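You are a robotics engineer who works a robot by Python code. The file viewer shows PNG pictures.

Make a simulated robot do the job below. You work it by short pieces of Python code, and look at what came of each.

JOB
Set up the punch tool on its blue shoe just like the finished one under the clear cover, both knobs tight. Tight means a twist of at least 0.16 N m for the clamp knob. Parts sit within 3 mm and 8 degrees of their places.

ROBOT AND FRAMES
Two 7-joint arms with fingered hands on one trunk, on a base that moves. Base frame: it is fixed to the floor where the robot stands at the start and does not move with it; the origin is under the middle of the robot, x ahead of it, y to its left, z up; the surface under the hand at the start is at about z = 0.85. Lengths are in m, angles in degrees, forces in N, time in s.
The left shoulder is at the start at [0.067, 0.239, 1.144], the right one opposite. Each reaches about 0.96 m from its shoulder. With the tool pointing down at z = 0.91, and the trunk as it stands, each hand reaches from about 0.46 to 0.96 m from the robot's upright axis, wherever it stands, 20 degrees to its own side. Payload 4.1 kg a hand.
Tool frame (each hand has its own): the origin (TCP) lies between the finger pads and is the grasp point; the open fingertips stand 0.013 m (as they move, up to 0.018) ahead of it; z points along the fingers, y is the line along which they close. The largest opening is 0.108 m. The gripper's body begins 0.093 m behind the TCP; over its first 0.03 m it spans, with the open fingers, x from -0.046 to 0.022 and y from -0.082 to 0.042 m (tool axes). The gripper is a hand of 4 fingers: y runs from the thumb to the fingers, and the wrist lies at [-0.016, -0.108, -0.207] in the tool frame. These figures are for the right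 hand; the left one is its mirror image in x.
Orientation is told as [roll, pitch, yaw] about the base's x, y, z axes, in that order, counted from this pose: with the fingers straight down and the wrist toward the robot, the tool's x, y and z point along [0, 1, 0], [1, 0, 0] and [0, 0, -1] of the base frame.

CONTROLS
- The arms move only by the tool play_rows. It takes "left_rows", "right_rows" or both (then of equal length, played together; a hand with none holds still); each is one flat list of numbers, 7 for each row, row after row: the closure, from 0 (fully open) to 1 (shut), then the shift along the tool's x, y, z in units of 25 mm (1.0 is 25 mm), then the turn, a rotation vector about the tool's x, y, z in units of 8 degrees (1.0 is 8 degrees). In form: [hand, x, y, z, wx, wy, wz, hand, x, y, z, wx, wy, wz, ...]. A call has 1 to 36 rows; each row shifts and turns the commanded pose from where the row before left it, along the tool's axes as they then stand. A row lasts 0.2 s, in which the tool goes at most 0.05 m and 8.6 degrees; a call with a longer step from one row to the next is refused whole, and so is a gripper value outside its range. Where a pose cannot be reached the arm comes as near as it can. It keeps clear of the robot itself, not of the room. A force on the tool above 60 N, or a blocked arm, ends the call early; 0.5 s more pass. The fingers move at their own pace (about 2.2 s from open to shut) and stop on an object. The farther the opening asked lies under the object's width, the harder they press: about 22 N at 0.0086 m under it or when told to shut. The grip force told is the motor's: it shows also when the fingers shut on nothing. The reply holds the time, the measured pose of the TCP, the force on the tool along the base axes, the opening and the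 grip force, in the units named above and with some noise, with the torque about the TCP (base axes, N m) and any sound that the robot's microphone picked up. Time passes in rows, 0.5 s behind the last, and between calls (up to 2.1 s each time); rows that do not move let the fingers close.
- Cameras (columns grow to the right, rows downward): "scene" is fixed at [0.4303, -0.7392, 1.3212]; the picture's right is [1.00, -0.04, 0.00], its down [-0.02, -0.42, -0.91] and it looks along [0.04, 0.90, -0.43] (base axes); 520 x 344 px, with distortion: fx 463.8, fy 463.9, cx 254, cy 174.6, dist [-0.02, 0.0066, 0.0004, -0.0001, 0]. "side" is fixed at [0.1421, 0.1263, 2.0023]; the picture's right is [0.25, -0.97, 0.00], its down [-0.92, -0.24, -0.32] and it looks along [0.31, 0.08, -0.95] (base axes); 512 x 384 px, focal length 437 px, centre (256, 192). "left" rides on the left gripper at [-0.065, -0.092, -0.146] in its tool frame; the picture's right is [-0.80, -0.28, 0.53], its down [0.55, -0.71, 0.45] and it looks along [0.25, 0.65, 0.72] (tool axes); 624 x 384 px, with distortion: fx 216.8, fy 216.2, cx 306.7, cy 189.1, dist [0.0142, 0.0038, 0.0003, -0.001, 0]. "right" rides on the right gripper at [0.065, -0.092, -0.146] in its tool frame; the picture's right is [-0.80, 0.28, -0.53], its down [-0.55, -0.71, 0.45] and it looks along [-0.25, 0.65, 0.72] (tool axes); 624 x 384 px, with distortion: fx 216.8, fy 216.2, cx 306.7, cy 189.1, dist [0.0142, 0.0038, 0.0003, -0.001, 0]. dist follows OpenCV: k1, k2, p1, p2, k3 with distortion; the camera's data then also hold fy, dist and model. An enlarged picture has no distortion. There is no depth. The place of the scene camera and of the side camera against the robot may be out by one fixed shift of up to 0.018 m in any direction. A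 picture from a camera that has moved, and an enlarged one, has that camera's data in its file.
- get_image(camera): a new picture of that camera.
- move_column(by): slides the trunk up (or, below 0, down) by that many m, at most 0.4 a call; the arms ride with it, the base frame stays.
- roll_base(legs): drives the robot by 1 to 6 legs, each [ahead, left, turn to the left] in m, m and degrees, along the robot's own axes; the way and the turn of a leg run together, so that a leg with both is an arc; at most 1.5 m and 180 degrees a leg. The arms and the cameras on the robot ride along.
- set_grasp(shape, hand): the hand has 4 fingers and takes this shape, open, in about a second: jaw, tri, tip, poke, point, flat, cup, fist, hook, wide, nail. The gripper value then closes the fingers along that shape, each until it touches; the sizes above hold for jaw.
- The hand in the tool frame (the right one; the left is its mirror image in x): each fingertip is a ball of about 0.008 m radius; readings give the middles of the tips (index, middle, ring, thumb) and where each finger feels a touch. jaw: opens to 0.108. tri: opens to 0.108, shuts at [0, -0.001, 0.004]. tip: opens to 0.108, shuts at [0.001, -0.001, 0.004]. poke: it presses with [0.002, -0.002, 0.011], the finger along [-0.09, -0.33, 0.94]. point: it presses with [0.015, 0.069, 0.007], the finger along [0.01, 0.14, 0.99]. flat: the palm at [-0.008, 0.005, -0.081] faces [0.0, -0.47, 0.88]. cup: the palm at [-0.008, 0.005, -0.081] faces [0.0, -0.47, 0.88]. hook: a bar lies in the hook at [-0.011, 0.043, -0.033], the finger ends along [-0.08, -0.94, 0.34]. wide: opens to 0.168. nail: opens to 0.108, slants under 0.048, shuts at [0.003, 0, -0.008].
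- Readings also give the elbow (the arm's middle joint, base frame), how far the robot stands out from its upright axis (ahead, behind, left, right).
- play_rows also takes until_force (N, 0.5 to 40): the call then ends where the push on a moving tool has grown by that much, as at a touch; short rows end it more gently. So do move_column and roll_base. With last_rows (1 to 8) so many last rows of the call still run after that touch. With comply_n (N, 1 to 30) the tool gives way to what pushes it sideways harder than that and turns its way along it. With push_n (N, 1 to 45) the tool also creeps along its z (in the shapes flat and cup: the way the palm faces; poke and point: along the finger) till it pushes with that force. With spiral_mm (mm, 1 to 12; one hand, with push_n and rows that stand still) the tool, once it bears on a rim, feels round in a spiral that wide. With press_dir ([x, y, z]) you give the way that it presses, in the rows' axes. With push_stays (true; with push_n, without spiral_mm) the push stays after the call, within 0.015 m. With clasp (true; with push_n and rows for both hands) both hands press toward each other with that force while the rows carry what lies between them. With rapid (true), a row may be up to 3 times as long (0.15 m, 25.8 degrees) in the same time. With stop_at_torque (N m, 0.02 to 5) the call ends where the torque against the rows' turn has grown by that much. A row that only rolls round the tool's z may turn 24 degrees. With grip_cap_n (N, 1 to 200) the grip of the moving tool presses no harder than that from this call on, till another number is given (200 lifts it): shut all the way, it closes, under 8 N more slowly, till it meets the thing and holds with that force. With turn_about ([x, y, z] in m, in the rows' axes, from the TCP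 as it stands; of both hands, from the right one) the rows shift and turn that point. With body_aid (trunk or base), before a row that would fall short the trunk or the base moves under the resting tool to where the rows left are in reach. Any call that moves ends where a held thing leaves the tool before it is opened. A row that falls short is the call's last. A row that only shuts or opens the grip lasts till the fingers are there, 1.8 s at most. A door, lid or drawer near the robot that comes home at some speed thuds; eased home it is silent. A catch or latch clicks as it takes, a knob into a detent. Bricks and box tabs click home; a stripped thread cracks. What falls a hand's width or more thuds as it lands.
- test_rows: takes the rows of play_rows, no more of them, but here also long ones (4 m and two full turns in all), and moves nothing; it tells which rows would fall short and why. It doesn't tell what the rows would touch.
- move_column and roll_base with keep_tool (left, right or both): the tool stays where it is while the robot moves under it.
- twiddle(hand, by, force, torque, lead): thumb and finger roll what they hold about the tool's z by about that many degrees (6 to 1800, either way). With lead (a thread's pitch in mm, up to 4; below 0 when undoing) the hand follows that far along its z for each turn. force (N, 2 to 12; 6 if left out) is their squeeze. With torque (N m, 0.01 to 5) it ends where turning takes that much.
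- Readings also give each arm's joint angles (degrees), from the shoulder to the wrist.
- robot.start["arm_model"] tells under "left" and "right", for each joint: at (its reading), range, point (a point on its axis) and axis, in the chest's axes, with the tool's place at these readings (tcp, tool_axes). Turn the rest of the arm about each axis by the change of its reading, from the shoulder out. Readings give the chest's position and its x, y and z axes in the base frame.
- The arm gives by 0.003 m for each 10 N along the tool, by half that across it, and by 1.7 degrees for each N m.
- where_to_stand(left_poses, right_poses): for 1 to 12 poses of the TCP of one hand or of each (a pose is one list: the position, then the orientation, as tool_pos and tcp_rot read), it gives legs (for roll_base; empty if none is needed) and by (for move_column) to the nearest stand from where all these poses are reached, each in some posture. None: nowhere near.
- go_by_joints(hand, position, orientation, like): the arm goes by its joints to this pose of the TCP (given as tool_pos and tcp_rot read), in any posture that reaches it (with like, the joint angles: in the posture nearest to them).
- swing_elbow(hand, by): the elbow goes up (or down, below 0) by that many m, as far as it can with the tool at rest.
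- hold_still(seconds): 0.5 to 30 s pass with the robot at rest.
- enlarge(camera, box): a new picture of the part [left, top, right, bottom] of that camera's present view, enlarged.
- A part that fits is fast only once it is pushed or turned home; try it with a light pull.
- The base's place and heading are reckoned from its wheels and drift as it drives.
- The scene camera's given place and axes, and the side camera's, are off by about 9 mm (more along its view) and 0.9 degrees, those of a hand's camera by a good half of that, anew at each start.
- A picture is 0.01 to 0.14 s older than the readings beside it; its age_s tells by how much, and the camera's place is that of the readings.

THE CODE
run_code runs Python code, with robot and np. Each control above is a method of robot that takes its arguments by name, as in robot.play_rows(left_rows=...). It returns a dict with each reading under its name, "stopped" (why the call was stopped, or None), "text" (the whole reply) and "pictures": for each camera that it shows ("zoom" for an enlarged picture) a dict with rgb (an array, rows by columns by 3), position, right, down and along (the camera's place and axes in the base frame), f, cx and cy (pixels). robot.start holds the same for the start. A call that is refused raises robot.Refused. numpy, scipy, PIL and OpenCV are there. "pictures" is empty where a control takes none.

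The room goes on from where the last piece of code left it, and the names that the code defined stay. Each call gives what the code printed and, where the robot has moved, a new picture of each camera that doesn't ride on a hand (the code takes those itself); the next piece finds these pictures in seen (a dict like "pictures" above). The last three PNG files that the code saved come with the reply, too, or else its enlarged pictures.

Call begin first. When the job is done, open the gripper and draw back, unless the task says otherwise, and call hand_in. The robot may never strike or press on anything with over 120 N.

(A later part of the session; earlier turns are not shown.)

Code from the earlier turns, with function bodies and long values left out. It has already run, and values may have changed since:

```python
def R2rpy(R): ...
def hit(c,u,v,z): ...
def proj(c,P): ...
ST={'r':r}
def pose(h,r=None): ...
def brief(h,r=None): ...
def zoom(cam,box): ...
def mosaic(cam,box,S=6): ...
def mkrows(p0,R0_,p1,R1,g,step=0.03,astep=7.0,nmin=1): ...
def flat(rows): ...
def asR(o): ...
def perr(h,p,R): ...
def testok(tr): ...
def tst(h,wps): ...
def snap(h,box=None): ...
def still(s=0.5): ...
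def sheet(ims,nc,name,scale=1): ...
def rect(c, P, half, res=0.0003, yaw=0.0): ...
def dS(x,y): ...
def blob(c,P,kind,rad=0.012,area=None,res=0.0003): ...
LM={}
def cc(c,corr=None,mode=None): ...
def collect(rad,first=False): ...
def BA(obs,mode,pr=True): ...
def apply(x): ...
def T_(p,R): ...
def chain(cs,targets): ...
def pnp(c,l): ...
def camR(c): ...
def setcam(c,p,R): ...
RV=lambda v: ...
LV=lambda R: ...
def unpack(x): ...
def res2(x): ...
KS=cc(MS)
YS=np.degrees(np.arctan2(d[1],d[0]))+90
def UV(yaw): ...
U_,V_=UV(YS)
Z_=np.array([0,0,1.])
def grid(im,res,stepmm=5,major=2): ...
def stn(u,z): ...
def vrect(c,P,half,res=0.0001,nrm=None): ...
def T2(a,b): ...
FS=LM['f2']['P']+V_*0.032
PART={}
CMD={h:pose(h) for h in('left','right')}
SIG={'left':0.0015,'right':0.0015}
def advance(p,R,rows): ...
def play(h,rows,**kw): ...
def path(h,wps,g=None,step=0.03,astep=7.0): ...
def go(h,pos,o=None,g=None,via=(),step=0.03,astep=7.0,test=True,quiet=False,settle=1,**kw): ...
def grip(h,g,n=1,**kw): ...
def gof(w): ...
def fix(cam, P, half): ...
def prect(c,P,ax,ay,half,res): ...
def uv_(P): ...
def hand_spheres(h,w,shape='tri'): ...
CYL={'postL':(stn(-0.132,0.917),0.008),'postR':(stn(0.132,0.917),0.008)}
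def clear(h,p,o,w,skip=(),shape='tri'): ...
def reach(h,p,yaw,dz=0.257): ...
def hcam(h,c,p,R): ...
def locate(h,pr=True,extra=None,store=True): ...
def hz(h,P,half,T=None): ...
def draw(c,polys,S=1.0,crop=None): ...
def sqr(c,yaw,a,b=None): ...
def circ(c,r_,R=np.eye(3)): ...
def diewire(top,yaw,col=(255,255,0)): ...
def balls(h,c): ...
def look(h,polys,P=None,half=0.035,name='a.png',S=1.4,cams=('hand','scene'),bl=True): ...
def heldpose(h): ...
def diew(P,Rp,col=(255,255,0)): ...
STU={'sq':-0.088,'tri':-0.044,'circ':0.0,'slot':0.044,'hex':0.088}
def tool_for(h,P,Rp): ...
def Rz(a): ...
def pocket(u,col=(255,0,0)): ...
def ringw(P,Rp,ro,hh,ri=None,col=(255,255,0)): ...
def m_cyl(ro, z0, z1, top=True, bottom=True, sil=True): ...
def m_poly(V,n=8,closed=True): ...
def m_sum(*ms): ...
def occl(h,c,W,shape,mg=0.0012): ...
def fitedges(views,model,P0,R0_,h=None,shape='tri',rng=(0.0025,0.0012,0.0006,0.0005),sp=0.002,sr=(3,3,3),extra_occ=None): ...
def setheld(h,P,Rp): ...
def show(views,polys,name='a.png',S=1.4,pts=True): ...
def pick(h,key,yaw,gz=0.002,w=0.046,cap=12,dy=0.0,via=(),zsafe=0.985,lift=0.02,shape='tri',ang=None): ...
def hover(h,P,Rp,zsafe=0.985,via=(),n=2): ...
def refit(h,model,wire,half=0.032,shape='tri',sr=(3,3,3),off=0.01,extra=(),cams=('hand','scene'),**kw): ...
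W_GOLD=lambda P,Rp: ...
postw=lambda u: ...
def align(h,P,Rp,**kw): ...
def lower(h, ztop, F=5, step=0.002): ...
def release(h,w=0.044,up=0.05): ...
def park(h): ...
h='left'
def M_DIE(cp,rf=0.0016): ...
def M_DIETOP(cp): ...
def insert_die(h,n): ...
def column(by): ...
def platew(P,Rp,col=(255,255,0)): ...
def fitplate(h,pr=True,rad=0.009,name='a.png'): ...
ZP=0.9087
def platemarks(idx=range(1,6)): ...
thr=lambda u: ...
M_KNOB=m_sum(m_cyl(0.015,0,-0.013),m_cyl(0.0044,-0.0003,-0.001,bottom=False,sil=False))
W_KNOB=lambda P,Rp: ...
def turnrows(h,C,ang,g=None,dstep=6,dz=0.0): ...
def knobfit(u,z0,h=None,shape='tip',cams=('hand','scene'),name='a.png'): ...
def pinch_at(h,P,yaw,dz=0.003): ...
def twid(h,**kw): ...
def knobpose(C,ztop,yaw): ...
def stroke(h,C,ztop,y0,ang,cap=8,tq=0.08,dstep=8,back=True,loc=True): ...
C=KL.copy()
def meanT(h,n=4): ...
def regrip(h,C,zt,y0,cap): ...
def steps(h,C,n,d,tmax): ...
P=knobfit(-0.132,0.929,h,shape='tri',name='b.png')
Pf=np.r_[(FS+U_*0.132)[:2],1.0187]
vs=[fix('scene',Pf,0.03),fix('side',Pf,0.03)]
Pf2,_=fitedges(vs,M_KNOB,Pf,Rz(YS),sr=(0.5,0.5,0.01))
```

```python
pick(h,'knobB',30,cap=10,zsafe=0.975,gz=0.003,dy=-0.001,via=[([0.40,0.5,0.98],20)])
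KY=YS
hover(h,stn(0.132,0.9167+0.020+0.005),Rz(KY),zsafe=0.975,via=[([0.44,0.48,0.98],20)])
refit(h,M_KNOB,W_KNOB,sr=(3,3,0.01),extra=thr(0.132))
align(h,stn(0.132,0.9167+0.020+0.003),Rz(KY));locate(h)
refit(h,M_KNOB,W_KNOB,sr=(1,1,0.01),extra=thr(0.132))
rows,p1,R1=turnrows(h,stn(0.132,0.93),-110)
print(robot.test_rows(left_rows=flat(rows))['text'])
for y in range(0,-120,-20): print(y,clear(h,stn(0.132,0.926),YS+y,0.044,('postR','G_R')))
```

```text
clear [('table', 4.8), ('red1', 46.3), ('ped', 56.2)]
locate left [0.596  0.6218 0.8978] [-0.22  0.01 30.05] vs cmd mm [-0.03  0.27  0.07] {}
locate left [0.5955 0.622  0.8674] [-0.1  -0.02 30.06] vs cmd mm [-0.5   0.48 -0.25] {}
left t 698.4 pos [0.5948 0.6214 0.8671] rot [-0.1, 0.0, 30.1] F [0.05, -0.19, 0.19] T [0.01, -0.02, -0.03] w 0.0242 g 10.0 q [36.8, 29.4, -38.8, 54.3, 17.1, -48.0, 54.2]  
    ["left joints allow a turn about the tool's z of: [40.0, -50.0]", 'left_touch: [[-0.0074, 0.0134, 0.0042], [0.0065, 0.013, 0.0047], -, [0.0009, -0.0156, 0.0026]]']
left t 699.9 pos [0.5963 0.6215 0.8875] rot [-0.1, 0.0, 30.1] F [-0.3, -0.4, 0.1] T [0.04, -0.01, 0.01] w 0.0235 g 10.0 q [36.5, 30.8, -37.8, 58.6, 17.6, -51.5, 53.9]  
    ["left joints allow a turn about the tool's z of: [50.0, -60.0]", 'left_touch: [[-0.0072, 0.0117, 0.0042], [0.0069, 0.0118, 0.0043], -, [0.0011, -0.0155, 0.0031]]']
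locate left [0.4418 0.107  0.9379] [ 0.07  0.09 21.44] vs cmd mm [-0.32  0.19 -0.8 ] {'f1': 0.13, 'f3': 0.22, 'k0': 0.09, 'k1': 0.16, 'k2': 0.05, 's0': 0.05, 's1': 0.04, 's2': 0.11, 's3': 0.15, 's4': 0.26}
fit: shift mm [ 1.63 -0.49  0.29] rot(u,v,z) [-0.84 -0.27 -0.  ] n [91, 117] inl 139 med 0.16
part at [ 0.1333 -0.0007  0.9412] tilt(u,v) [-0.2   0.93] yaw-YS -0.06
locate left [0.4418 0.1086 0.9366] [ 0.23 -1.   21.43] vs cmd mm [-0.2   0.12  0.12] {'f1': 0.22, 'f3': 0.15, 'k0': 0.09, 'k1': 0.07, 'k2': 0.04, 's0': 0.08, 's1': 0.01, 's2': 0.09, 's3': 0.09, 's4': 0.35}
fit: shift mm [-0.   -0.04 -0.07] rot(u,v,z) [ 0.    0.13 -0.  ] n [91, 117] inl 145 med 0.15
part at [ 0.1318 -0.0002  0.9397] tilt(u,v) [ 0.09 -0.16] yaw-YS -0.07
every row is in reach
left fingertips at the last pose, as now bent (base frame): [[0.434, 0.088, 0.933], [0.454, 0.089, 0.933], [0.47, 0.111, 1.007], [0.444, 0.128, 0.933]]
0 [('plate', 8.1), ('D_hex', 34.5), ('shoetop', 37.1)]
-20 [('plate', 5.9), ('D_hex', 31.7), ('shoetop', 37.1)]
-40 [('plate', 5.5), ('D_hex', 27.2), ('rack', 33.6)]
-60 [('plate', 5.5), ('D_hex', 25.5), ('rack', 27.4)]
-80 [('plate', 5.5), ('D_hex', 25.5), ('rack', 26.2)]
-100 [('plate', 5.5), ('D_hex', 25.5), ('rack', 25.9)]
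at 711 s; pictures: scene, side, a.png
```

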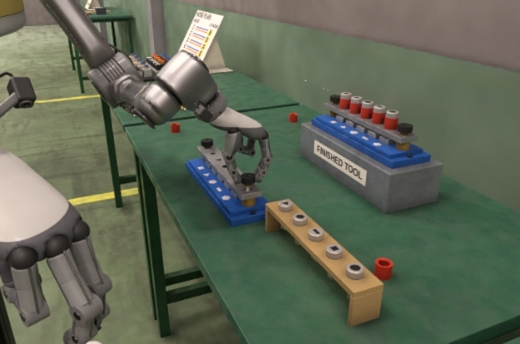

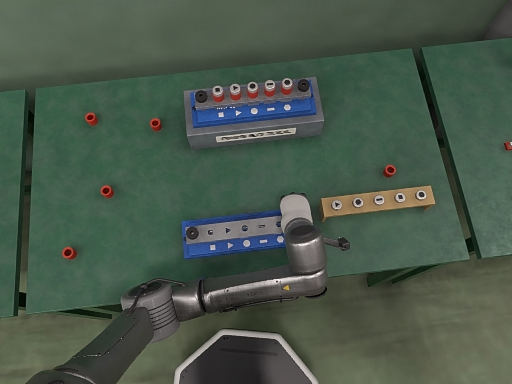

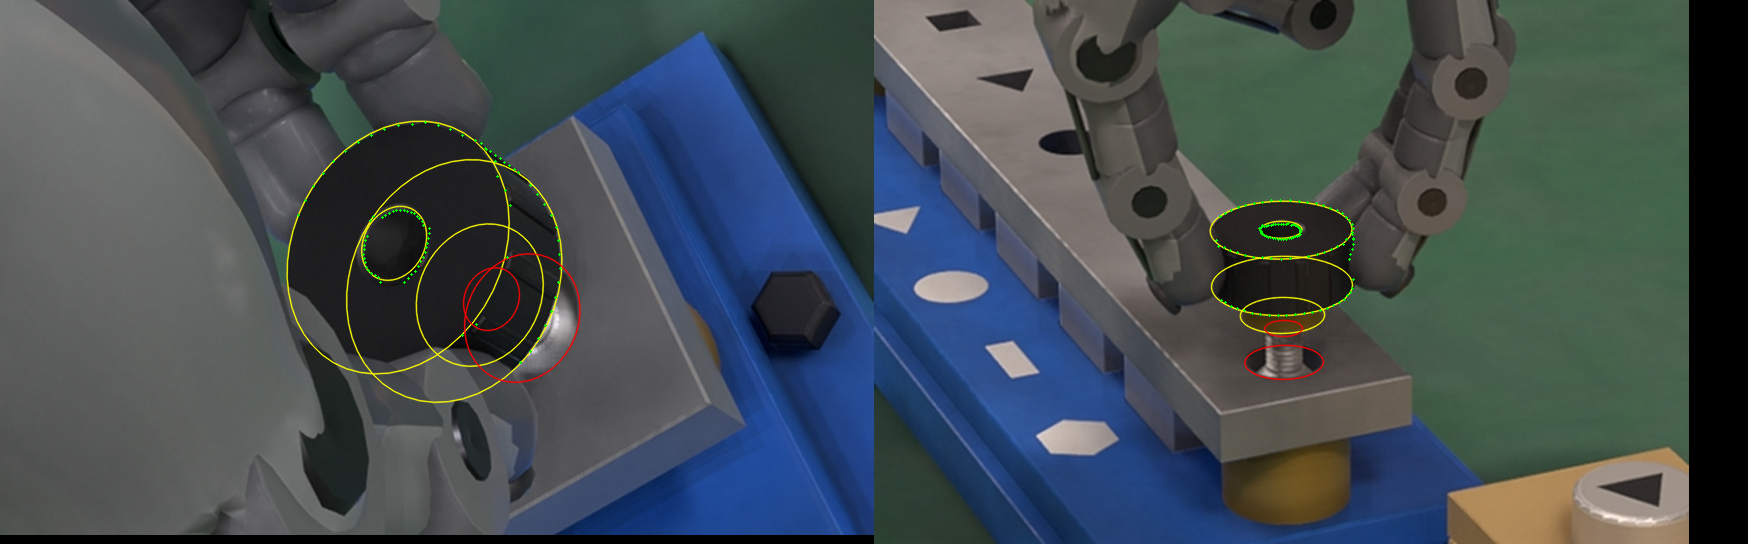

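```python
C=stn(0.132,0.93)-V_*0.0002
align(h,np.r_[C[:2],0.9377],Rz(KY))
r=lower(h,0.932,F=2.5,step=0.0006)
p,R=CMD[h]
r=play(h,[[1.0]+[0]*6]*8,push_n=3);brief(h);CMD[h]=(np.r_[p[:2],CMD[h][0][2]],R);SIG[h]=0.001
locate(h);P,Rp=refit(h,M_KNOB,W_KNOB,sr=(1,1,0.01),extra=thr(0.132),)
if P[2]<0.9352:
    rows,p1,R1=turnrows(h,C,-110)
    r=play(h,rows+[[1.0]+[0]*6]*2,push_n=3,stop_at_torque=0.15);brief(h)
    locate(h)
    grip(h,gof(0.044),1);rows,_,_=turnrows(h,C,110,dstep=8);play(h,rows);locate(h)
    P=knobfit(0.132,0.934,h,shape='tri',name='b.png')
```

```text
left t 713.3 pos [0.4425 0.1088 0.9317] rot [0.2, -1.0, 21.4] F [-1.0, -0.8, -0.8] T [0.0, -0.01, 0.0] w 0.0231 g 9.4 q [30.3, -0.5, -65.1, 87.7, -11.2, -94.8, 82.9] STOP: stopped in row 6 (left hand): the force on the tool changed by as much as was asked; the commanded pose now lies on the row's line, as far along as the tool got
    ["left joints allow a turn about the tool's z of: [260.0, -20.0]", "stopped in row 6 (left hand): the force on the tool changed by as much as was asked; the commanded pose now lies on the row's line, as far along as the tool got", 'left_touch: [[-0.0074, 0.0116, 0.0035], [0.0061, 0.0118, 0.0039], -, [0.0011, -0.0158, 0.0027]]']
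part top z 0.9349 asked 0.932
left t 715.4 pos [0.4426 0.108  0.9308] rot [0.2, -1.1, 21.4] F [-0.6, -0.75, 2.48] T [0.01, -0.04, -0.03] w 0.0243 g 9.9 q [30.3, -0.6, -65.1, 87.5, -11.2, -94.6, 82.9]  
    ["left joints allow a turn about the tool's z of: [260.0, -20.0]", 'left_touch: [[-0.0067, 0.0121, 0.0043], [0.0057, 0.0106, 0.0041], -, [0.0013, -0.0162, 0.0032]]']
locate left [0.4426 0.1081 0.9309] [ 0.21 -1.01 21.37] vs cmd mm [ 0.72 -0.31  0.07] {'f1': 0.28, 'f3': 0.19, 'k0': 0.03, 'k1': 0.08, 'k2': 0.04, 's0': 0.04, 's1': 0.05, 's2': 0.05, 's3': 0.11, 's4': 0.3}
fit: shift mm [-0.03 -0.53  0.48] rot(u,v,z) [-0.72 -0.25 -0.  ] n [88, 119] inl 144 med 0.16
part at [ 0.1325 -0.0002  0.9345] tilt(u,v) [-0.18  0.55] yaw-YS -0.12
left t 720.6 pos [0.4418 0.1041 0.93  ] rot [0.2, -1.1, -88.3] F [3.21, 0.11, 2.72] T [-0.02, 0.0, 0.03] w 0.0243 g 9.8 q [60.8, 23.7, -83.4, 91.6, 78.1, -40.1, -24.2]  
    ["left joints allow a turn about the tool's z of: [150.0, -130.0]", 'left_touch: [[-0.007, 0.012, 0.0045], [0.0074, 0.0118, 0.0038], -, [0.0007, -0.016, 0.0029]]']
locate left [0.4423 0.105  0.9298] [  0.14  -1.06 -88.24] vs cmd mm [ 0.51  0.88 -0.21] {'s3': 0.1, 's4': 0.14}
locate left [0.4413 0.1081 0.9293] [ 0.55 -0.78 21.59] vs cmd mm [-0.49  0.09 -0.53] {'f1': 0.12, 'f3': 0.38, 'k0': 0.07, 'k1': 0.05, 'k2': 0.02, 's0': 0.02, 's1': 0.03, 's2': 0.09, 's3': 0.14, 's4': 0.19}
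fit: shift mm [ 0.54 -0.4   0.22] rot(u,v,z) [-0.41 -0.23 -0.  ] n [116, 137] inl 174 med 0.16
knob top [ 0.1325 -0.0004  0.9342] tilt [-0.23  0.41]
at 727 s; pictures: scene, side, a.png, b.png
```

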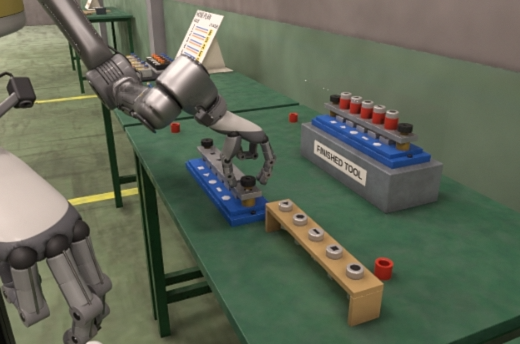

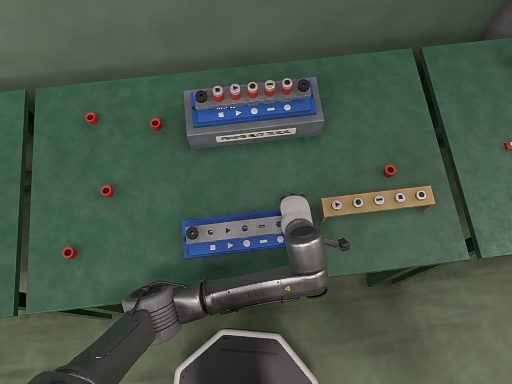

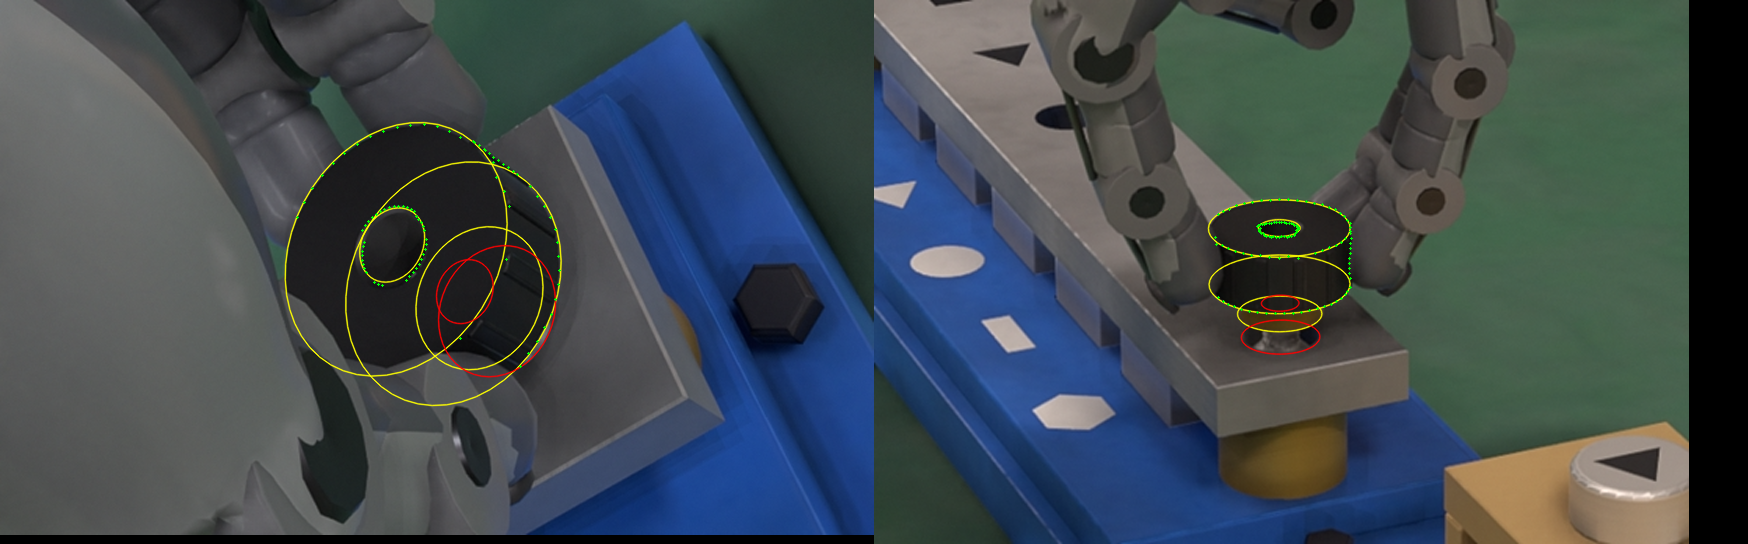

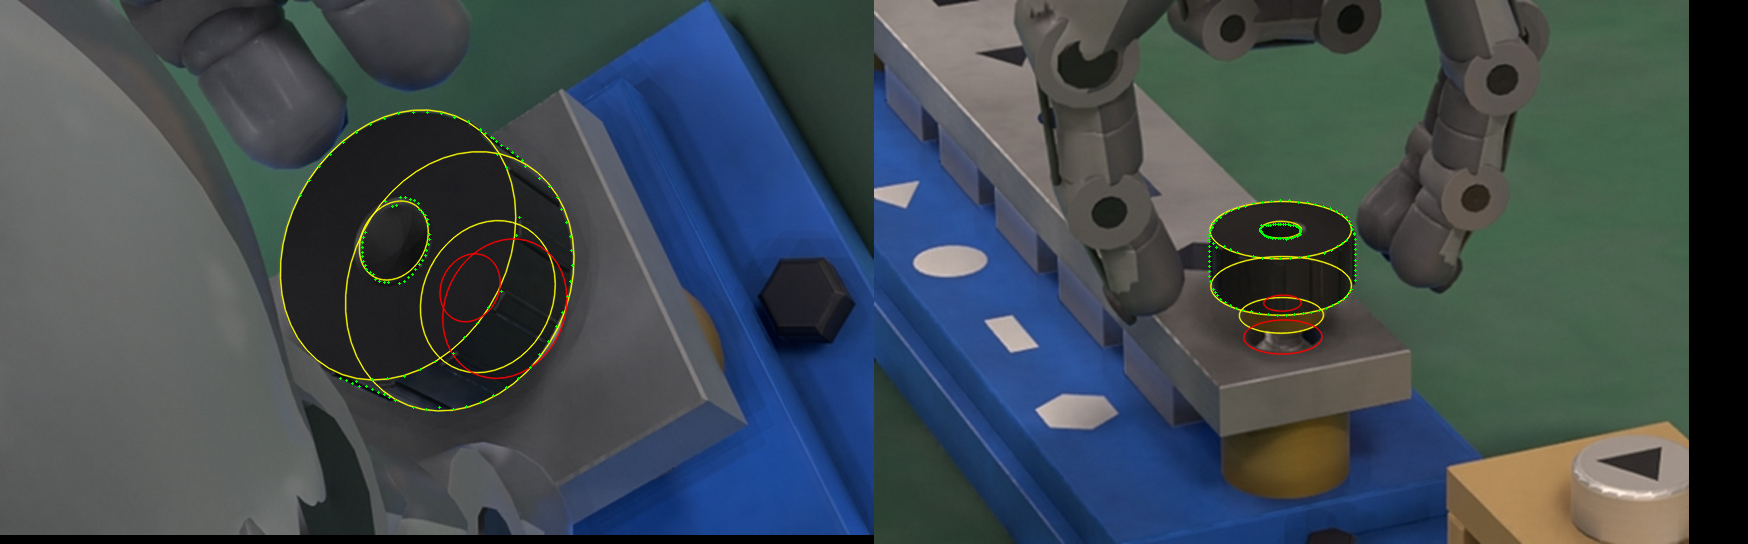

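```python
C=stn(0.1323,0.93)-V_*0.0003;zt=0.9342;tot=0
for i in range(9):
    d,st_=stroke(h,C,zt,YS,110,dstep=8,tq=0.09);zt-=0.00125*d/360;tot+=d
    if st_: break
print(zt,tot);locate(h);P=knobfit(0.132,zt,h,shape='tri')
```

```text
turned 110.1 F0 [0.63, -0.24, 0.05] F [-0.37, 0.12, 0.35] T [-0.04, 0.0, -0.02] g 7.8  []
turned 109.7 F0 [0.76, 0.0, -0.1] F [-1.74, 1.88, 0.06] T [0.0, 0.02, 0.03] g 8.0  []
turned 110.1 F0 [0.34, 0.21, 0.19] F [2.7, 1.45, 0.97] T [0.0, -0.03, 0.04] g 8.3  []
turned 110.2 F0 [0.68, 0.51, 0.33] F [-1.02, 1.21, 0.42] T [0.0, 0.0, 0.01] g 7.7  []
turned 110.0 F0 [0.23, 0.13, 0.0] F [-0.77, 1.97, 0.37] T [0.01, 0.01, 0.02] g 7.8  []
turned 110.0 F0 [0.02, 0.17, 0.11] F [0.7, 0.55, -0.23] T [-0.04, -0.03, 0.03] g 6.7  []
turned 109.9 F0 [0.41, 0.48, 0.13] F [0.63, 1.12, -0.11] T [-0.01, -0.02, 0.04] g 8.0  []
turned 110.2 F0 [0.41, 0.1, 0.45] F [-0.64, 0.21, -0.11] T [0.01, -0.01, 0.01] g 7.8  []
turned 110.1 F0 [0.55, 0.29, 0.06] F [-0.86, 0.94, 0.26] T [-0.01, 0.01, 0.04] g 7.8  []
0.930761479218941 990.2939849450411
locate left [0.4419 0.1087 0.928 ] [ 0.17  0.04 21.31] vs cmd mm [-0.07  1.2   0.28] {'f1': 0.09, 'f3': 0.2, 'k0': 0.12, 'k1': 0.08, 'k2': 0.04, 's0': 0.14, 's1': 0.01, 's2': 0.13, 's3': 0.15, 's4': 0.38}
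fit: shift mm [ 0.46 -0.27  0.05] rot(u,v,z) [-0.07 -0.66 -0.  ] n [119, 137] inl 161 med 0.17
knob top [ 0.1325 -0.0003  0.9308] tilt [-0.66  0.07]
at 840 s; pictures: scene, side, a.png
```

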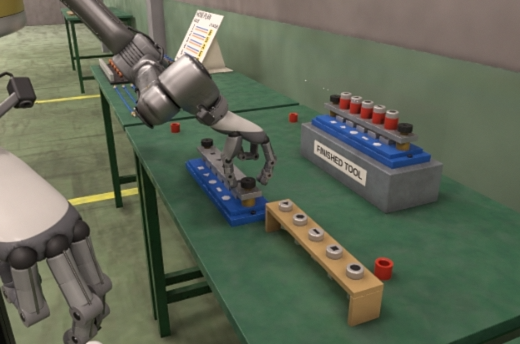

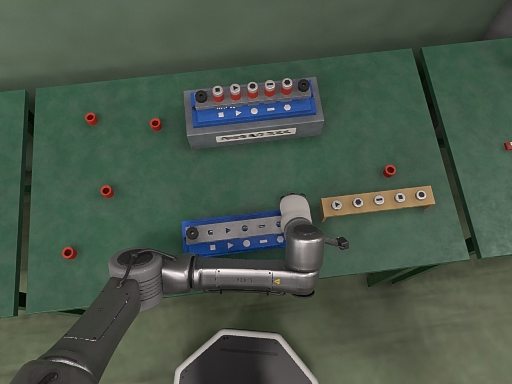

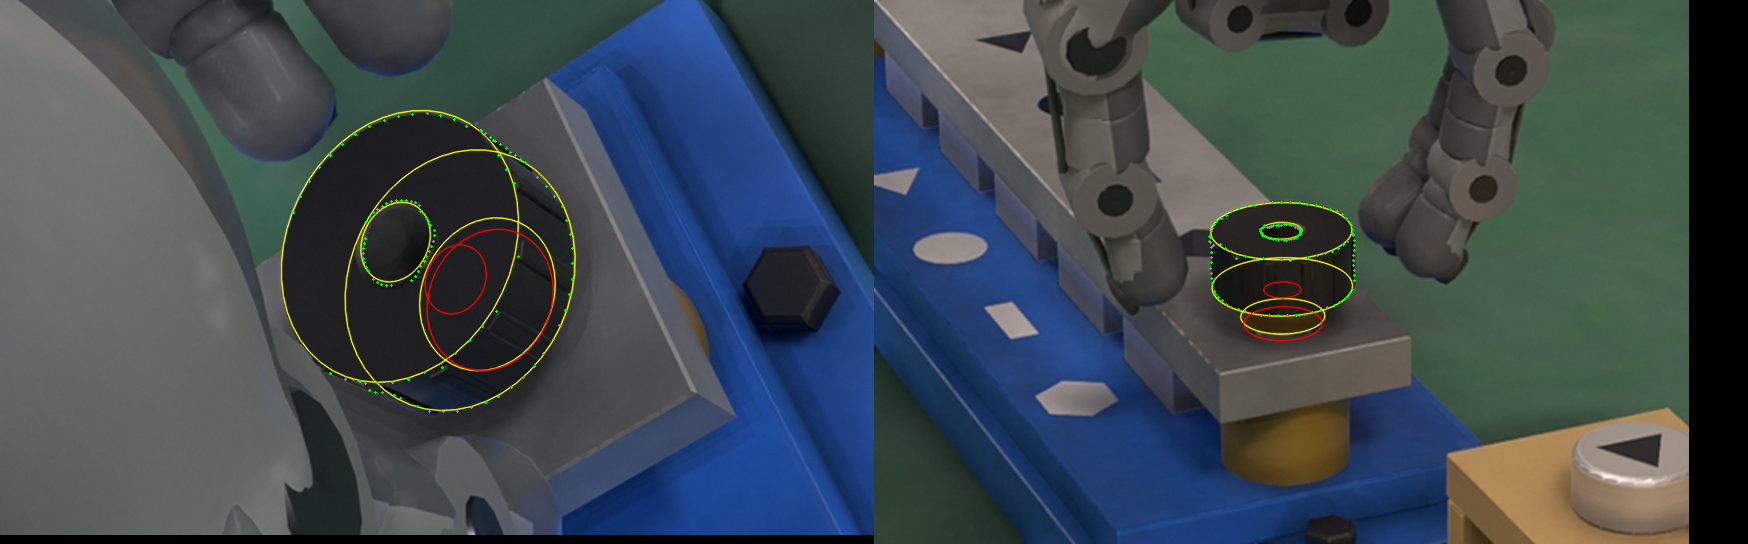

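```python
for i in range(6):
    d,st_=stroke(h,C,zt,YS,110,dstep=8 if i<2 else 4,tq=0.09);zt-=0.00125*d/360;tot+=d
    if st_: break
print(zt,tot)
if st_:
    P=regrip(h,C,0.9293,YS,16);print(meanT(h))
    T=steps(h,C,22,2,0.24);brief(h)
```

```text
turned 110.0 F0 [0.53, 0.13, 0.29] F [2.72, -1.25, 1.13] T [-0.07, -0.01, 0.06] g 8.0  []
turned 110.2 F0 [0.07, 0.37, 0.14] F [-4.77, 1.78, 0.16] T [0.0, 0.02, 0.02] g 7.9  []
turned 109.9 F0 [0.65, 0.21, 0.2] F [-1.59, 0.24, -0.1] T [-0.04, -0.01, 0.03] g 8.4  []
turned 35.2 F0 [-0.48, 0.14, 0.09] F [-0.6, 3.1, 0.3] T [0.06, 0.02, 0.08] g 8.0 stopped in row 10 (left hand): the torque grew by the amount asked; the commanded pose is now the measured one []
0.9294930808229679 1355.5927229853023
fit: shift mm [ 0.   -0.37  0.25] rot(u,v,z) [-0.3  -0.51 -0.  ] n [112, 136] inl 175 med 0.15
knob top [ 0.1323 -0.0004  0.9296] tilt [-0.51  0.3 ]
left t 893.9 pos [0.4418 0.1068 0.9259] rot [-0.1, 0.0, 21.2] F [-0.45, -0.09, 0.13] T [0.01, 0.0, -0.04] w 0.0219 g 15.5 q [43.2, 6.9, -80.2, 89.7, 6.1, -93.8, 101.0]  
    ["left joints allow a turn about the tool's z of: [110.0, -40.0]", 'left_touch: [[-0.0075, 0.0124, 0.0043], [0.0074, 0.012, 0.0039], -, [0.0001, -0.0151, 0.003]]']
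[ 0.0025  0.0125 -0.0225]
2 yaw 19.7 T [ 0.01 -0.02  0.05] F [-0.9, -0.5, 0.11] []
4 yaw 17.7 T [-0.013 -0.027  0.14 ] F [-0.67, -0.94, 0.47] []
6 yaw 15.7 T [-0.003 -0.013  0.16 ] F [-0.72, -0.41, 0.15] []
8 yaw 13.8 T [-0.017 -0.013  0.137] F [-0.91, 0.01, 0.36] []
10 yaw 11.8 T [ 0.007 -0.017  0.17 ] F [-0.74, -0.8, 0.25] []
12 yaw 10.0 T [ 0.003 -0.02   0.203] F [-0.96, -2.01, 0.05] []
14 yaw 8.1 T [ 0.027 -0.023  0.207] F [-0.85, -0.43, -0.15] []
16 yaw 5.9 T [ 0.02  -0.023  0.223] F [-1.05, -1.22, 0.18] []
18 yaw 4.2 T [ 0.013 -0.037  0.25 ] F [-0.99, -0.57, 0.1] []
left t 917.8 pos [0.4421 0.1069 0.9258] rot [0.1, 0.1, 4.2] F [-0.99, -0.57, 0.1] T [0.02, 0.0, 0.26] w 0.0213 g 15.9 q [45.8, 12.6, -83.6, 94.5, 8.3, -82.9, 90.9]  
    ['left_touch: [[-0.0078, 0.012, 0.0043], [0.0087, 0.0119, 0.0046], -, [0.0002, -0.0163, 0.0034]]']
at 918 s; pictures: scene, side, a.png
```

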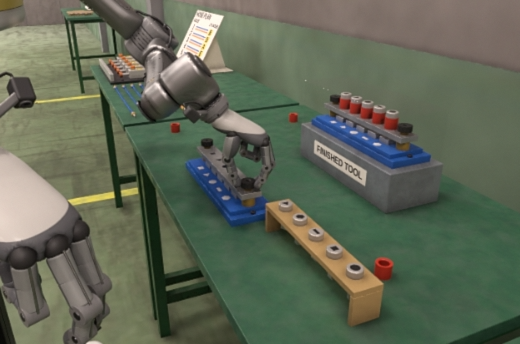

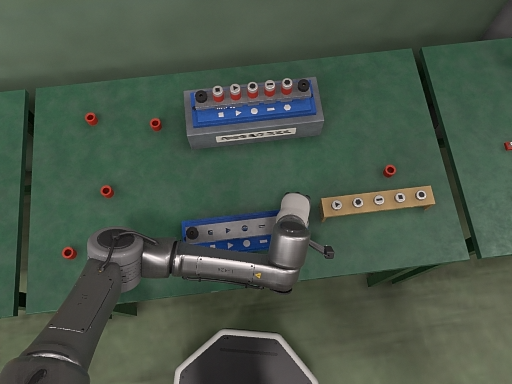

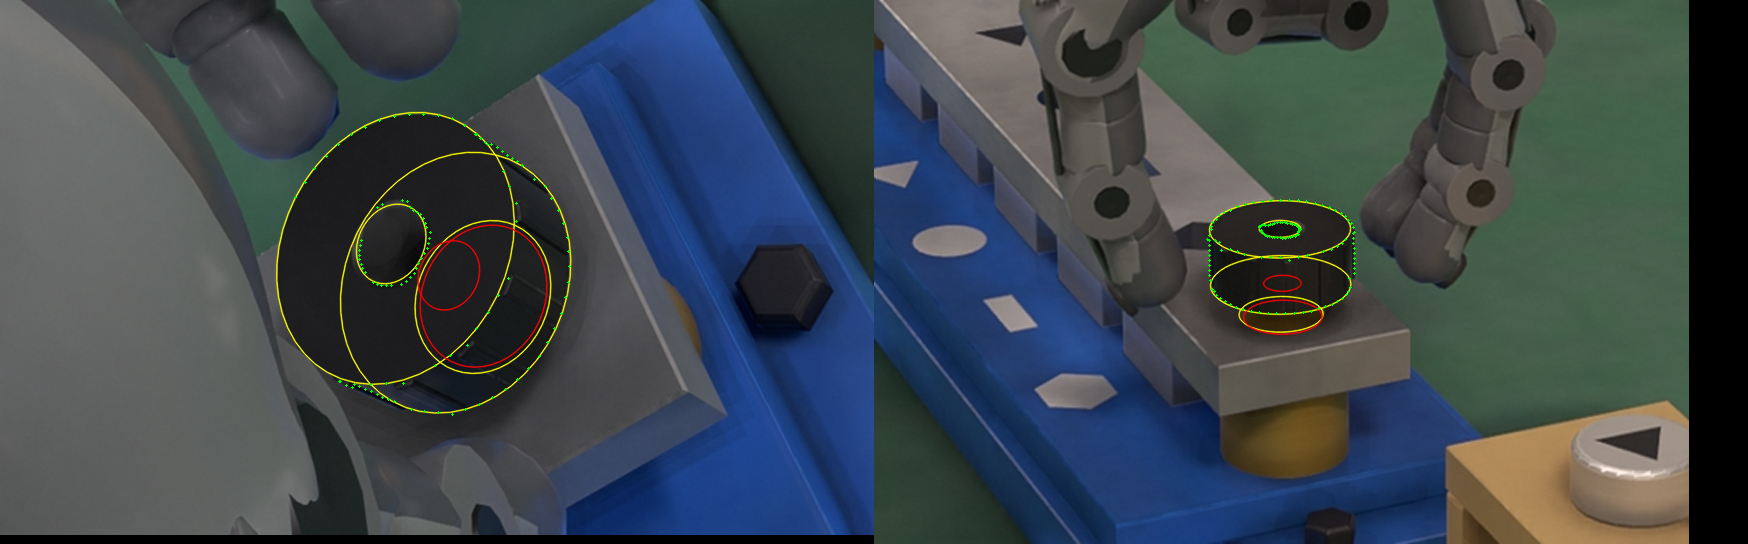

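```python
release(h,0.046,0.045);CYL['K_R']=(stn(0.132,0.929),0.0155);SIG[h]=0.002
PV=[]
for u,v,yaw in((0.02,0.03,YS),(-0.06,0.03,YS),(-0.05,0.06,YS-35)):
    go(h,stn(u,0.975)+V_*v,yaw,quiet=True);locate(h);PV.append(ST['img'])
go(h,[0.40,0.55,0.98],20,quiet=True)
PV+=[fix('scene',stn(0,ZP),0.06),fix('side',stn(-0.05,ZP),0.07),fix('side',stn(0.05,ZP),0.07)]
ob=[]
for ci,c in enumerate(PV):
    for i in range(1,6):
        W=stn((i-3)*0.044-0.0004,ZP);uv=proj(c,W)[0];H_,W_=c['rgb'].shape[:2]
        if not(8<uv[0]<W_-8 and 8<uv[1]<H_-8): continue
        b=blob(c,W,'d',0.003,LM['p%d'%i]['area'])
        if b and abs(b[2]/LM['p%d'%i]['area']-1)<0.12: ob.append((ci,i,proj(c,b[1])[0]));print(ci,c['cam'],i,np.round((uv_(b[1])[:2]-[(i-3)*0.044,0])*1000,2),round(b[2]/LM['p%d'%i]['area'],2))
sheet([rect(c,stn(0,ZP),(0.11,0.025),0.0003,YS)[0] for c in PV],2,'a.png')
```

```text
left t 919.4 pos [0.4419 0.1067 0.9262] rot [0.2, -0.2, 3.5] F [-0.26, -0.21, 0.18] T [-0.03, -0.01, -0.01] w 0.046 g 0.1 q [45.8, 12.8, -83.8, 94.8, 7.8, -82.5, 90.7]  
    ["left joints allow a turn about the tool's z of: [170.0, -60.0]"]
locate left [0.4289 0.2225 0.9748] [ 0.08  0.04 21.21] vs cmd mm [ 0.88  0.89 -0.22] {'f0': 0.04, 'f1': 0.06, 'f3': 0.11, 'k0': 0.04, 's0': 0.06, 's1': 0.04, 's2': 0.17, 's3': 0.11, 's4': 0.14}
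locate left [0.398  0.2958 0.9745] [ 0.22  0.06 21.72] vs cmd mm [-0.67 -0.23 -0.54] {'f0': 0.03, 'f1': 0.05, 'f3': 0.11, 's0': 0.05, 's1': 0.12, 's2': 0.08, 's3': 0.14, 's4': 0.09}
locate left [0.4301 0.2974 0.9757] [ -0.32  -0.   -13.33] vs cmd mm [-0.2  -0.35  0.65] {'f3': 0.05, 'k0': 0.08, 's0': 0.03, 's1': 0.04, 's2': 0.07, 's3': 0.11, 's4': 0.19}
0 left 1 [-0.64 -0.06] 0.89
0 left 2 [-0.45  0.03] 0.9
0 left 4 [-1.64  0.38] 0.9
1 left 2 [-0.78  0.19] 0.95
1 left 4 [-0.25  0.3 ] 0.9
1 left 5 [-0.26  0.23] 0.92
2 left 5 [-0.24  0.14] 0.89
3 scene 1 [-1.21  0.17] 0.94
3 scene 2 [-1.02  0.26] 0.96
3 scene 3 [-0.93  0.17] 0.95
3 scene 4 [-0.87  0.2 ] 0.95
at 930 s; pictures: scene, side, a.png
```

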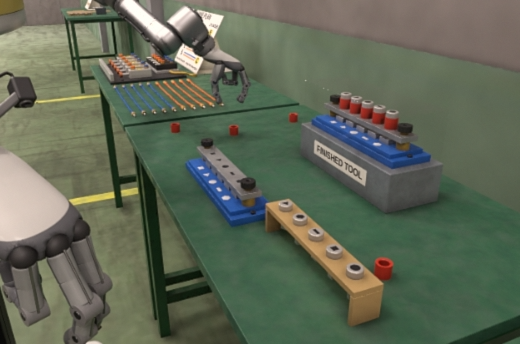

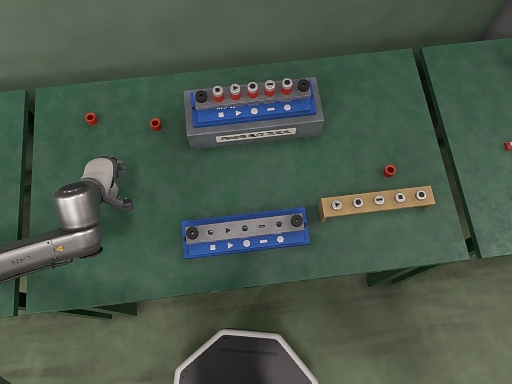

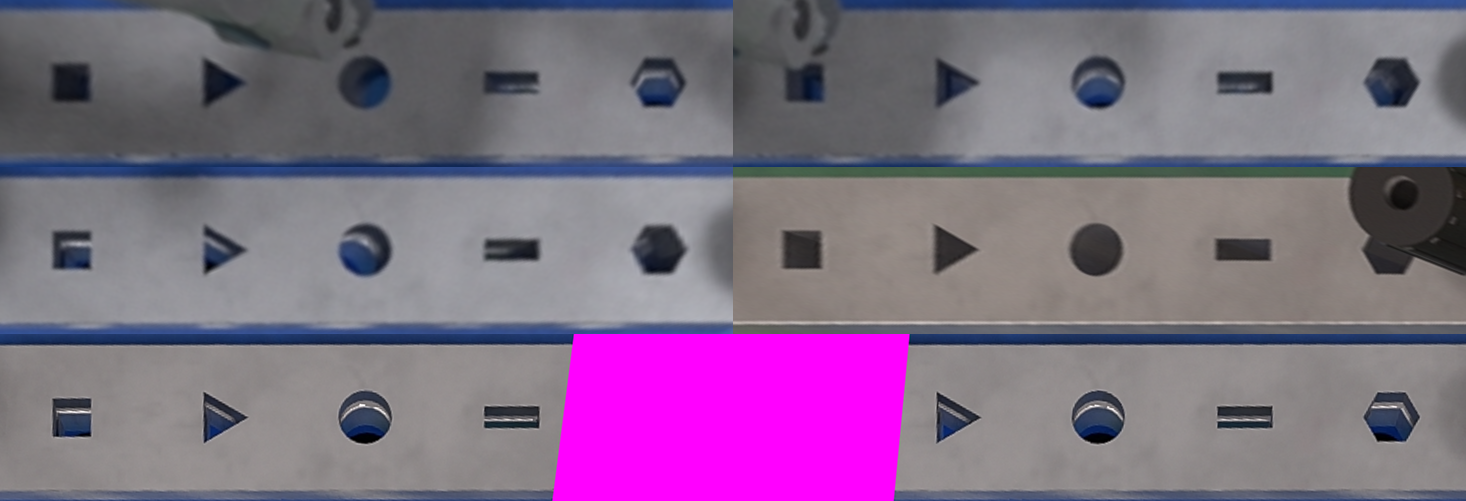

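```python
def prof(n,e=0.0):
    # outline in the part frame (x = away from robot, -y = to the right)
    if n=='sq': a=0.0055+e;V=[(a,a),(-a,a),(-a,-a),(a,-a)]
    if n=='slot': a,b=0.008+e,0.003+e;V=[(a,b),(-a,b),(-a,-b),(a,-b)]
    if n=='tri': R=0.0083+2*e;V=[(R*np.cos(t),R*np.sin(t)) for t in np.radians([0,120,240])]
    if n=='hex': R=0.0081+e/0.866;V=[(R*np.cos(t),R*np.sin(t)) for t in np.radians(np.arange(6)*60)]
    if n=='circ': R=0.0077+e;V=[(R*np.cos(t),R*np.sin(t)) for t in np.radians(np.arange(24)*15)]
    return np.array([(v,-u,0) for u,v in V])
NP={'sq':6,'slot':6,'tri':8,'hex':4,'circ':1}
M_HOLES=m_sum(*[m_poly(prof(n,0.0003)+np.array([0,-STU[n],0]),NP[n]) for n in STU])
Pp,Rpp=fitedges(PV,M_HOLES,stn(-0.0004,ZP),Rz(YS),sr=(0.05,0.05,0.3),rng=(0.0012,0.0008,0.0006))
print(uv_(Pp),np.degrees(np.arctan2(Rpp[1,0],Rpp[0,0]))-YS)
for sub in([0,1,2],[3,4,5]): fitedges([PV[i] for i in sub],M_HOLES,Pp,Rpp,sr=(0.05,0.05,0.3),rng=(0.0008,0.0006))
HOLE={n:Pp+Rpp@np.array([0,-STU[n],0]) for n in STU};YH=np.degrees(np.arctan2(Rpp[1,0],Rpp[0,0]))
holew=lambda n,col=(255,0,0):[(HOLE[n]+np.vstack([prof(n,0.0003),prof(n,0.0003)[:1]])@Rpp.T,col)]
ST['fitpts']=None;show(PV[3:],sum([holew(n) for n in STU],[]))
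```

```text
fit: shift mm [-0.    0.06  0.23] rot(u,v,z) [-0.    0.01  0.05] n [120, 120, 120, 113, 96, 96] inl 512 med 0.0
[-0.0004  0.0001  0.9089] 0.05350671834032639
fit: shift mm [-0.01  0.04 -0.02] rot(u,v,z) [-0.   -0.01 -0.01] n [120, 120, 120] inl 252 med 0.01
fit: shift mm [ 0.02 -0.04  0.02] rot(u,v,z) [-0.  0.  0.] n [113, 96, 96] inl 280 med 0.0
at 930 s; pictures: a.png
```

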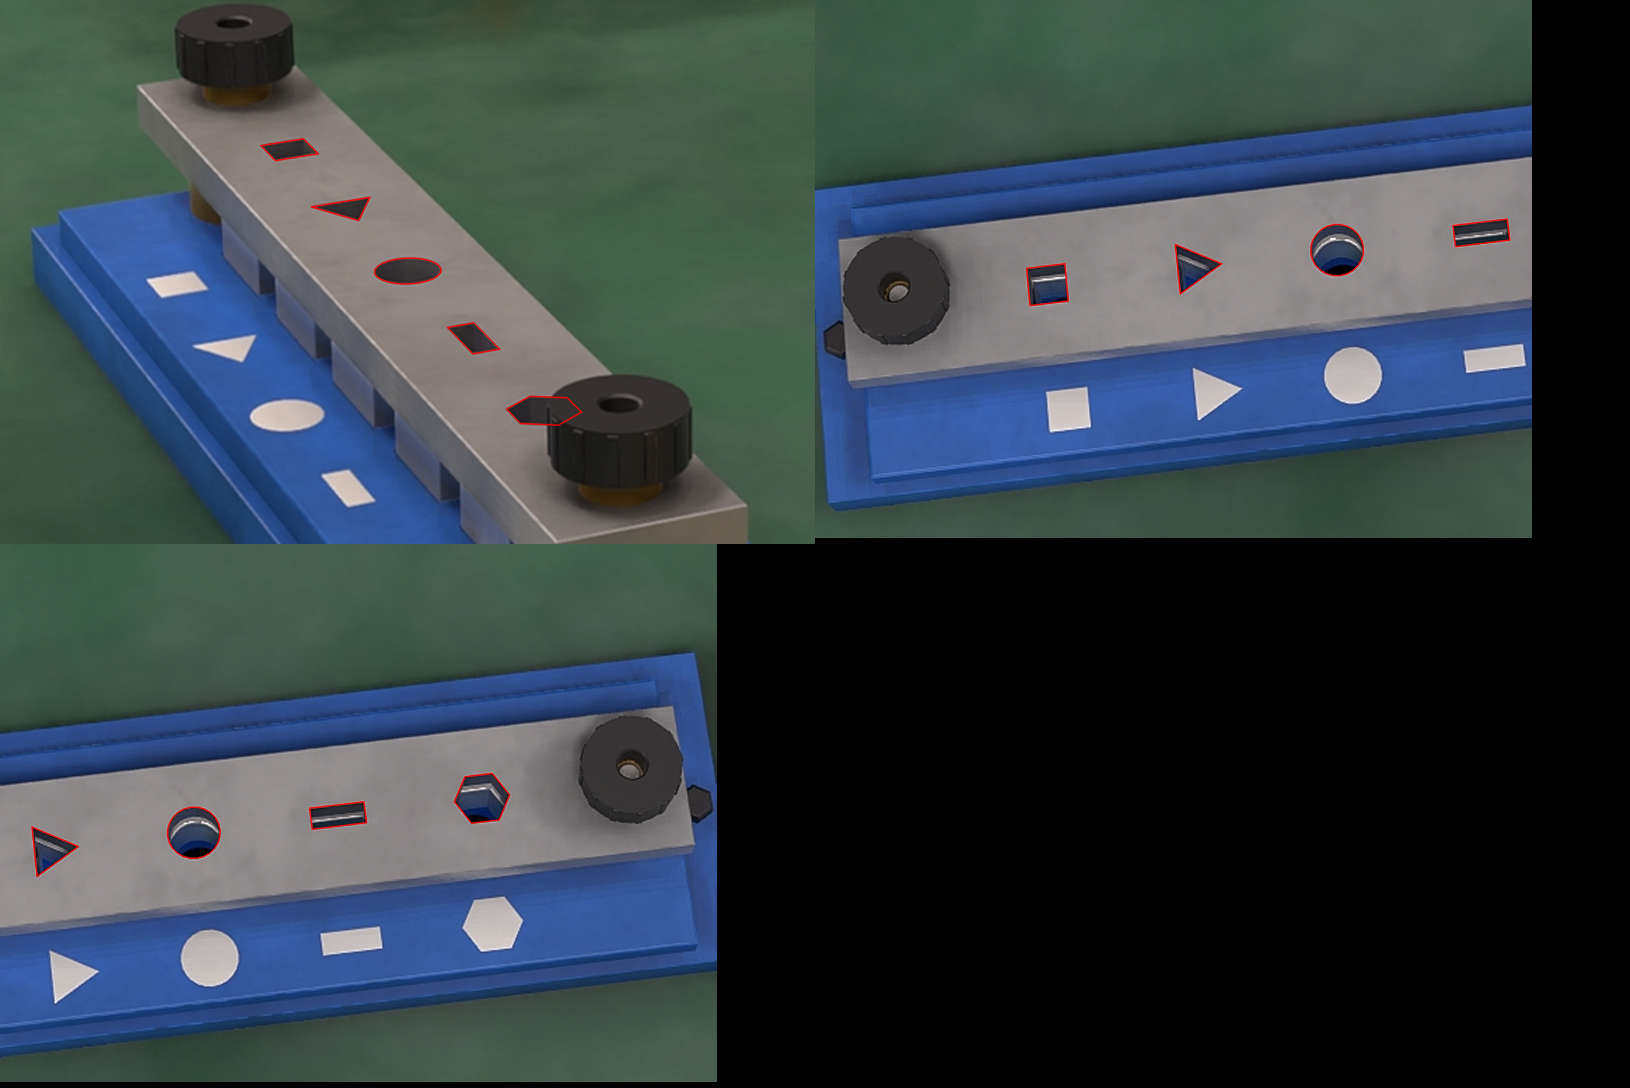

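```python
ZP=0.9089;ZSP=ZP+0.025
M_RED=m_cyl(0.014,0,-0.025);W_RED=lambda P,Rp:ringw(P,Rp,0.014,0.025,0.009)
def over(n,z): return np.r_[HOLE[n][:2],z]
def spring_hover(h,n,via=()):
    hover(h,over(n,ZSP+0.006),Rz(YS),zsafe=0.985,via=via)
    refit(h,M_RED,W_RED,sr=(3,3,0.01),extra=holew(n))
def spring_set(h,n):
    for dz in(0.003,0.0015):
        align(h,over(n,ZSP+dz),Rz(YS));locate(h)
        P,Rp=refit(h,M_RED,W_RED,sr=(1,1,0.01),sp=0.001,extra=holew(n))
        e=(P-Rp[:,2]*0.025-HOLE[n])[:2]
        if dz<0.002 or np.linalg.norm(e)<0.00015: break
    if np.linalg.norm(e)>0.00015: align(h,over(n,ZSP+0.001),Rz(YS))
    r=lower(h,ZSP-0.0004,F=2,step=0.0005);locate(h)
    P,Rp=refit(h,M_RED,W_RED,sr=(1,1,0.01),sp=0.001,extra=holew(n));print('bottom off',(P-Rp[:,2]*0.025-HOLE[n])*1000)
    release(h,0.040,0.035);locate(h)
    return spring_check(h,n)
SPR={}
def spring_check(h,n,name='b.png'):
    P=over(n,ZSP);vs=[hz(h,P-Z_*0.01,0.03),fix('scene',P-Z_*0.01,0.03)]
    P,Rp=fitedges(vs,M_RED,P,Rz(YS),h,sr=(0.2,0.2,0.01),rng=(0.002,0.001,0.0006,0.0005));show(vs,W_RED(P,Rp)+holew(n),name)
    SPR[n]=P;CYL['S_'+n]=(P,0.014);d=P-over(n,ZSP);print('SPRING',n,'off u,v,z mm',np.round(np.array([d@U_,d@V_,d[2]])*1000,2));return d
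pick(h,'red3',20,cap=9,zsafe=0.97,gz=0.003,dy=-0.001,ang=20)
spring_hover(h,'sq')
```

```text
clear [('table', 9.8), ('red4', 128.0), ('red2', 152.2)]
locate left [0.4089 0.6229 0.9029] [ 0.07 -0.13 19.91] vs cmd mm [ 0.54 -0.07  0.24] {}
locate left [0.4084 0.6231 0.8725] [ 0.1  -0.15 19.91] vs cmd mm [ 0.07  0.13 -0.16] {}
left t 936.4 pos [0.4084 0.6233 0.8722] rot [0.1, -0.2, 19.8] F [-0.19, 0.07, 0.15] T [0.03, 0.0, 0.03] w 0.0206 g 6.4 q [24.8, 62.3, -66.2, 95.7, 10.5, -42.7, 84.7]  
    ["left joints allow a turn about the tool's z of: [350.0, -140.0]", 'left_touch: [[-0.0067, 0.0106, 0.0056], [0.0074, 0.0094, 0.0045], -, [0.0016, -0.0157, 0.0028]]']
left t 937.9 pos [0.4096 0.6233 0.8933] rot [0.1, -0.2, 19.8] F [0.2, -0.5, 0.3] T [-0.01, 0.02, 0.02] w 0.0202 g 9.2 q [26.1, 64.7, -66.9, 99.0, 12.0, -44.1, 85.1]  
    ["left joints allow a turn about the tool's z of: [350.0, -130.0]", 'left_touch: [[-0.0082, 0.0099, 0.004], [0.0066, 0.0096, 0.0037], -, [0.0015, -0.0161, 0.0032]]']
locate left [0.3621 0.3112 0.94  ] [-0.21 -0.09 21.5 ] vs cmd mm [ 0.76 -0.78  3.28] {'s0': 0.02, 's1': 0.02, 's2': 0.06, 's3': 0.18, 's4': 0.08}
fit: shift mm [ 0.09 -1.69 -0.25] rot(u,v,z) [-0.11  0.1  -0.  ] n [53, 65] inl 98 med 0.01
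part at [-0.0873 -0.0013  0.9429] tilt(u,v) [-0.21  0.17] yaw-YS 0.1
at 944 s; pictures: scene, side, a.png
```

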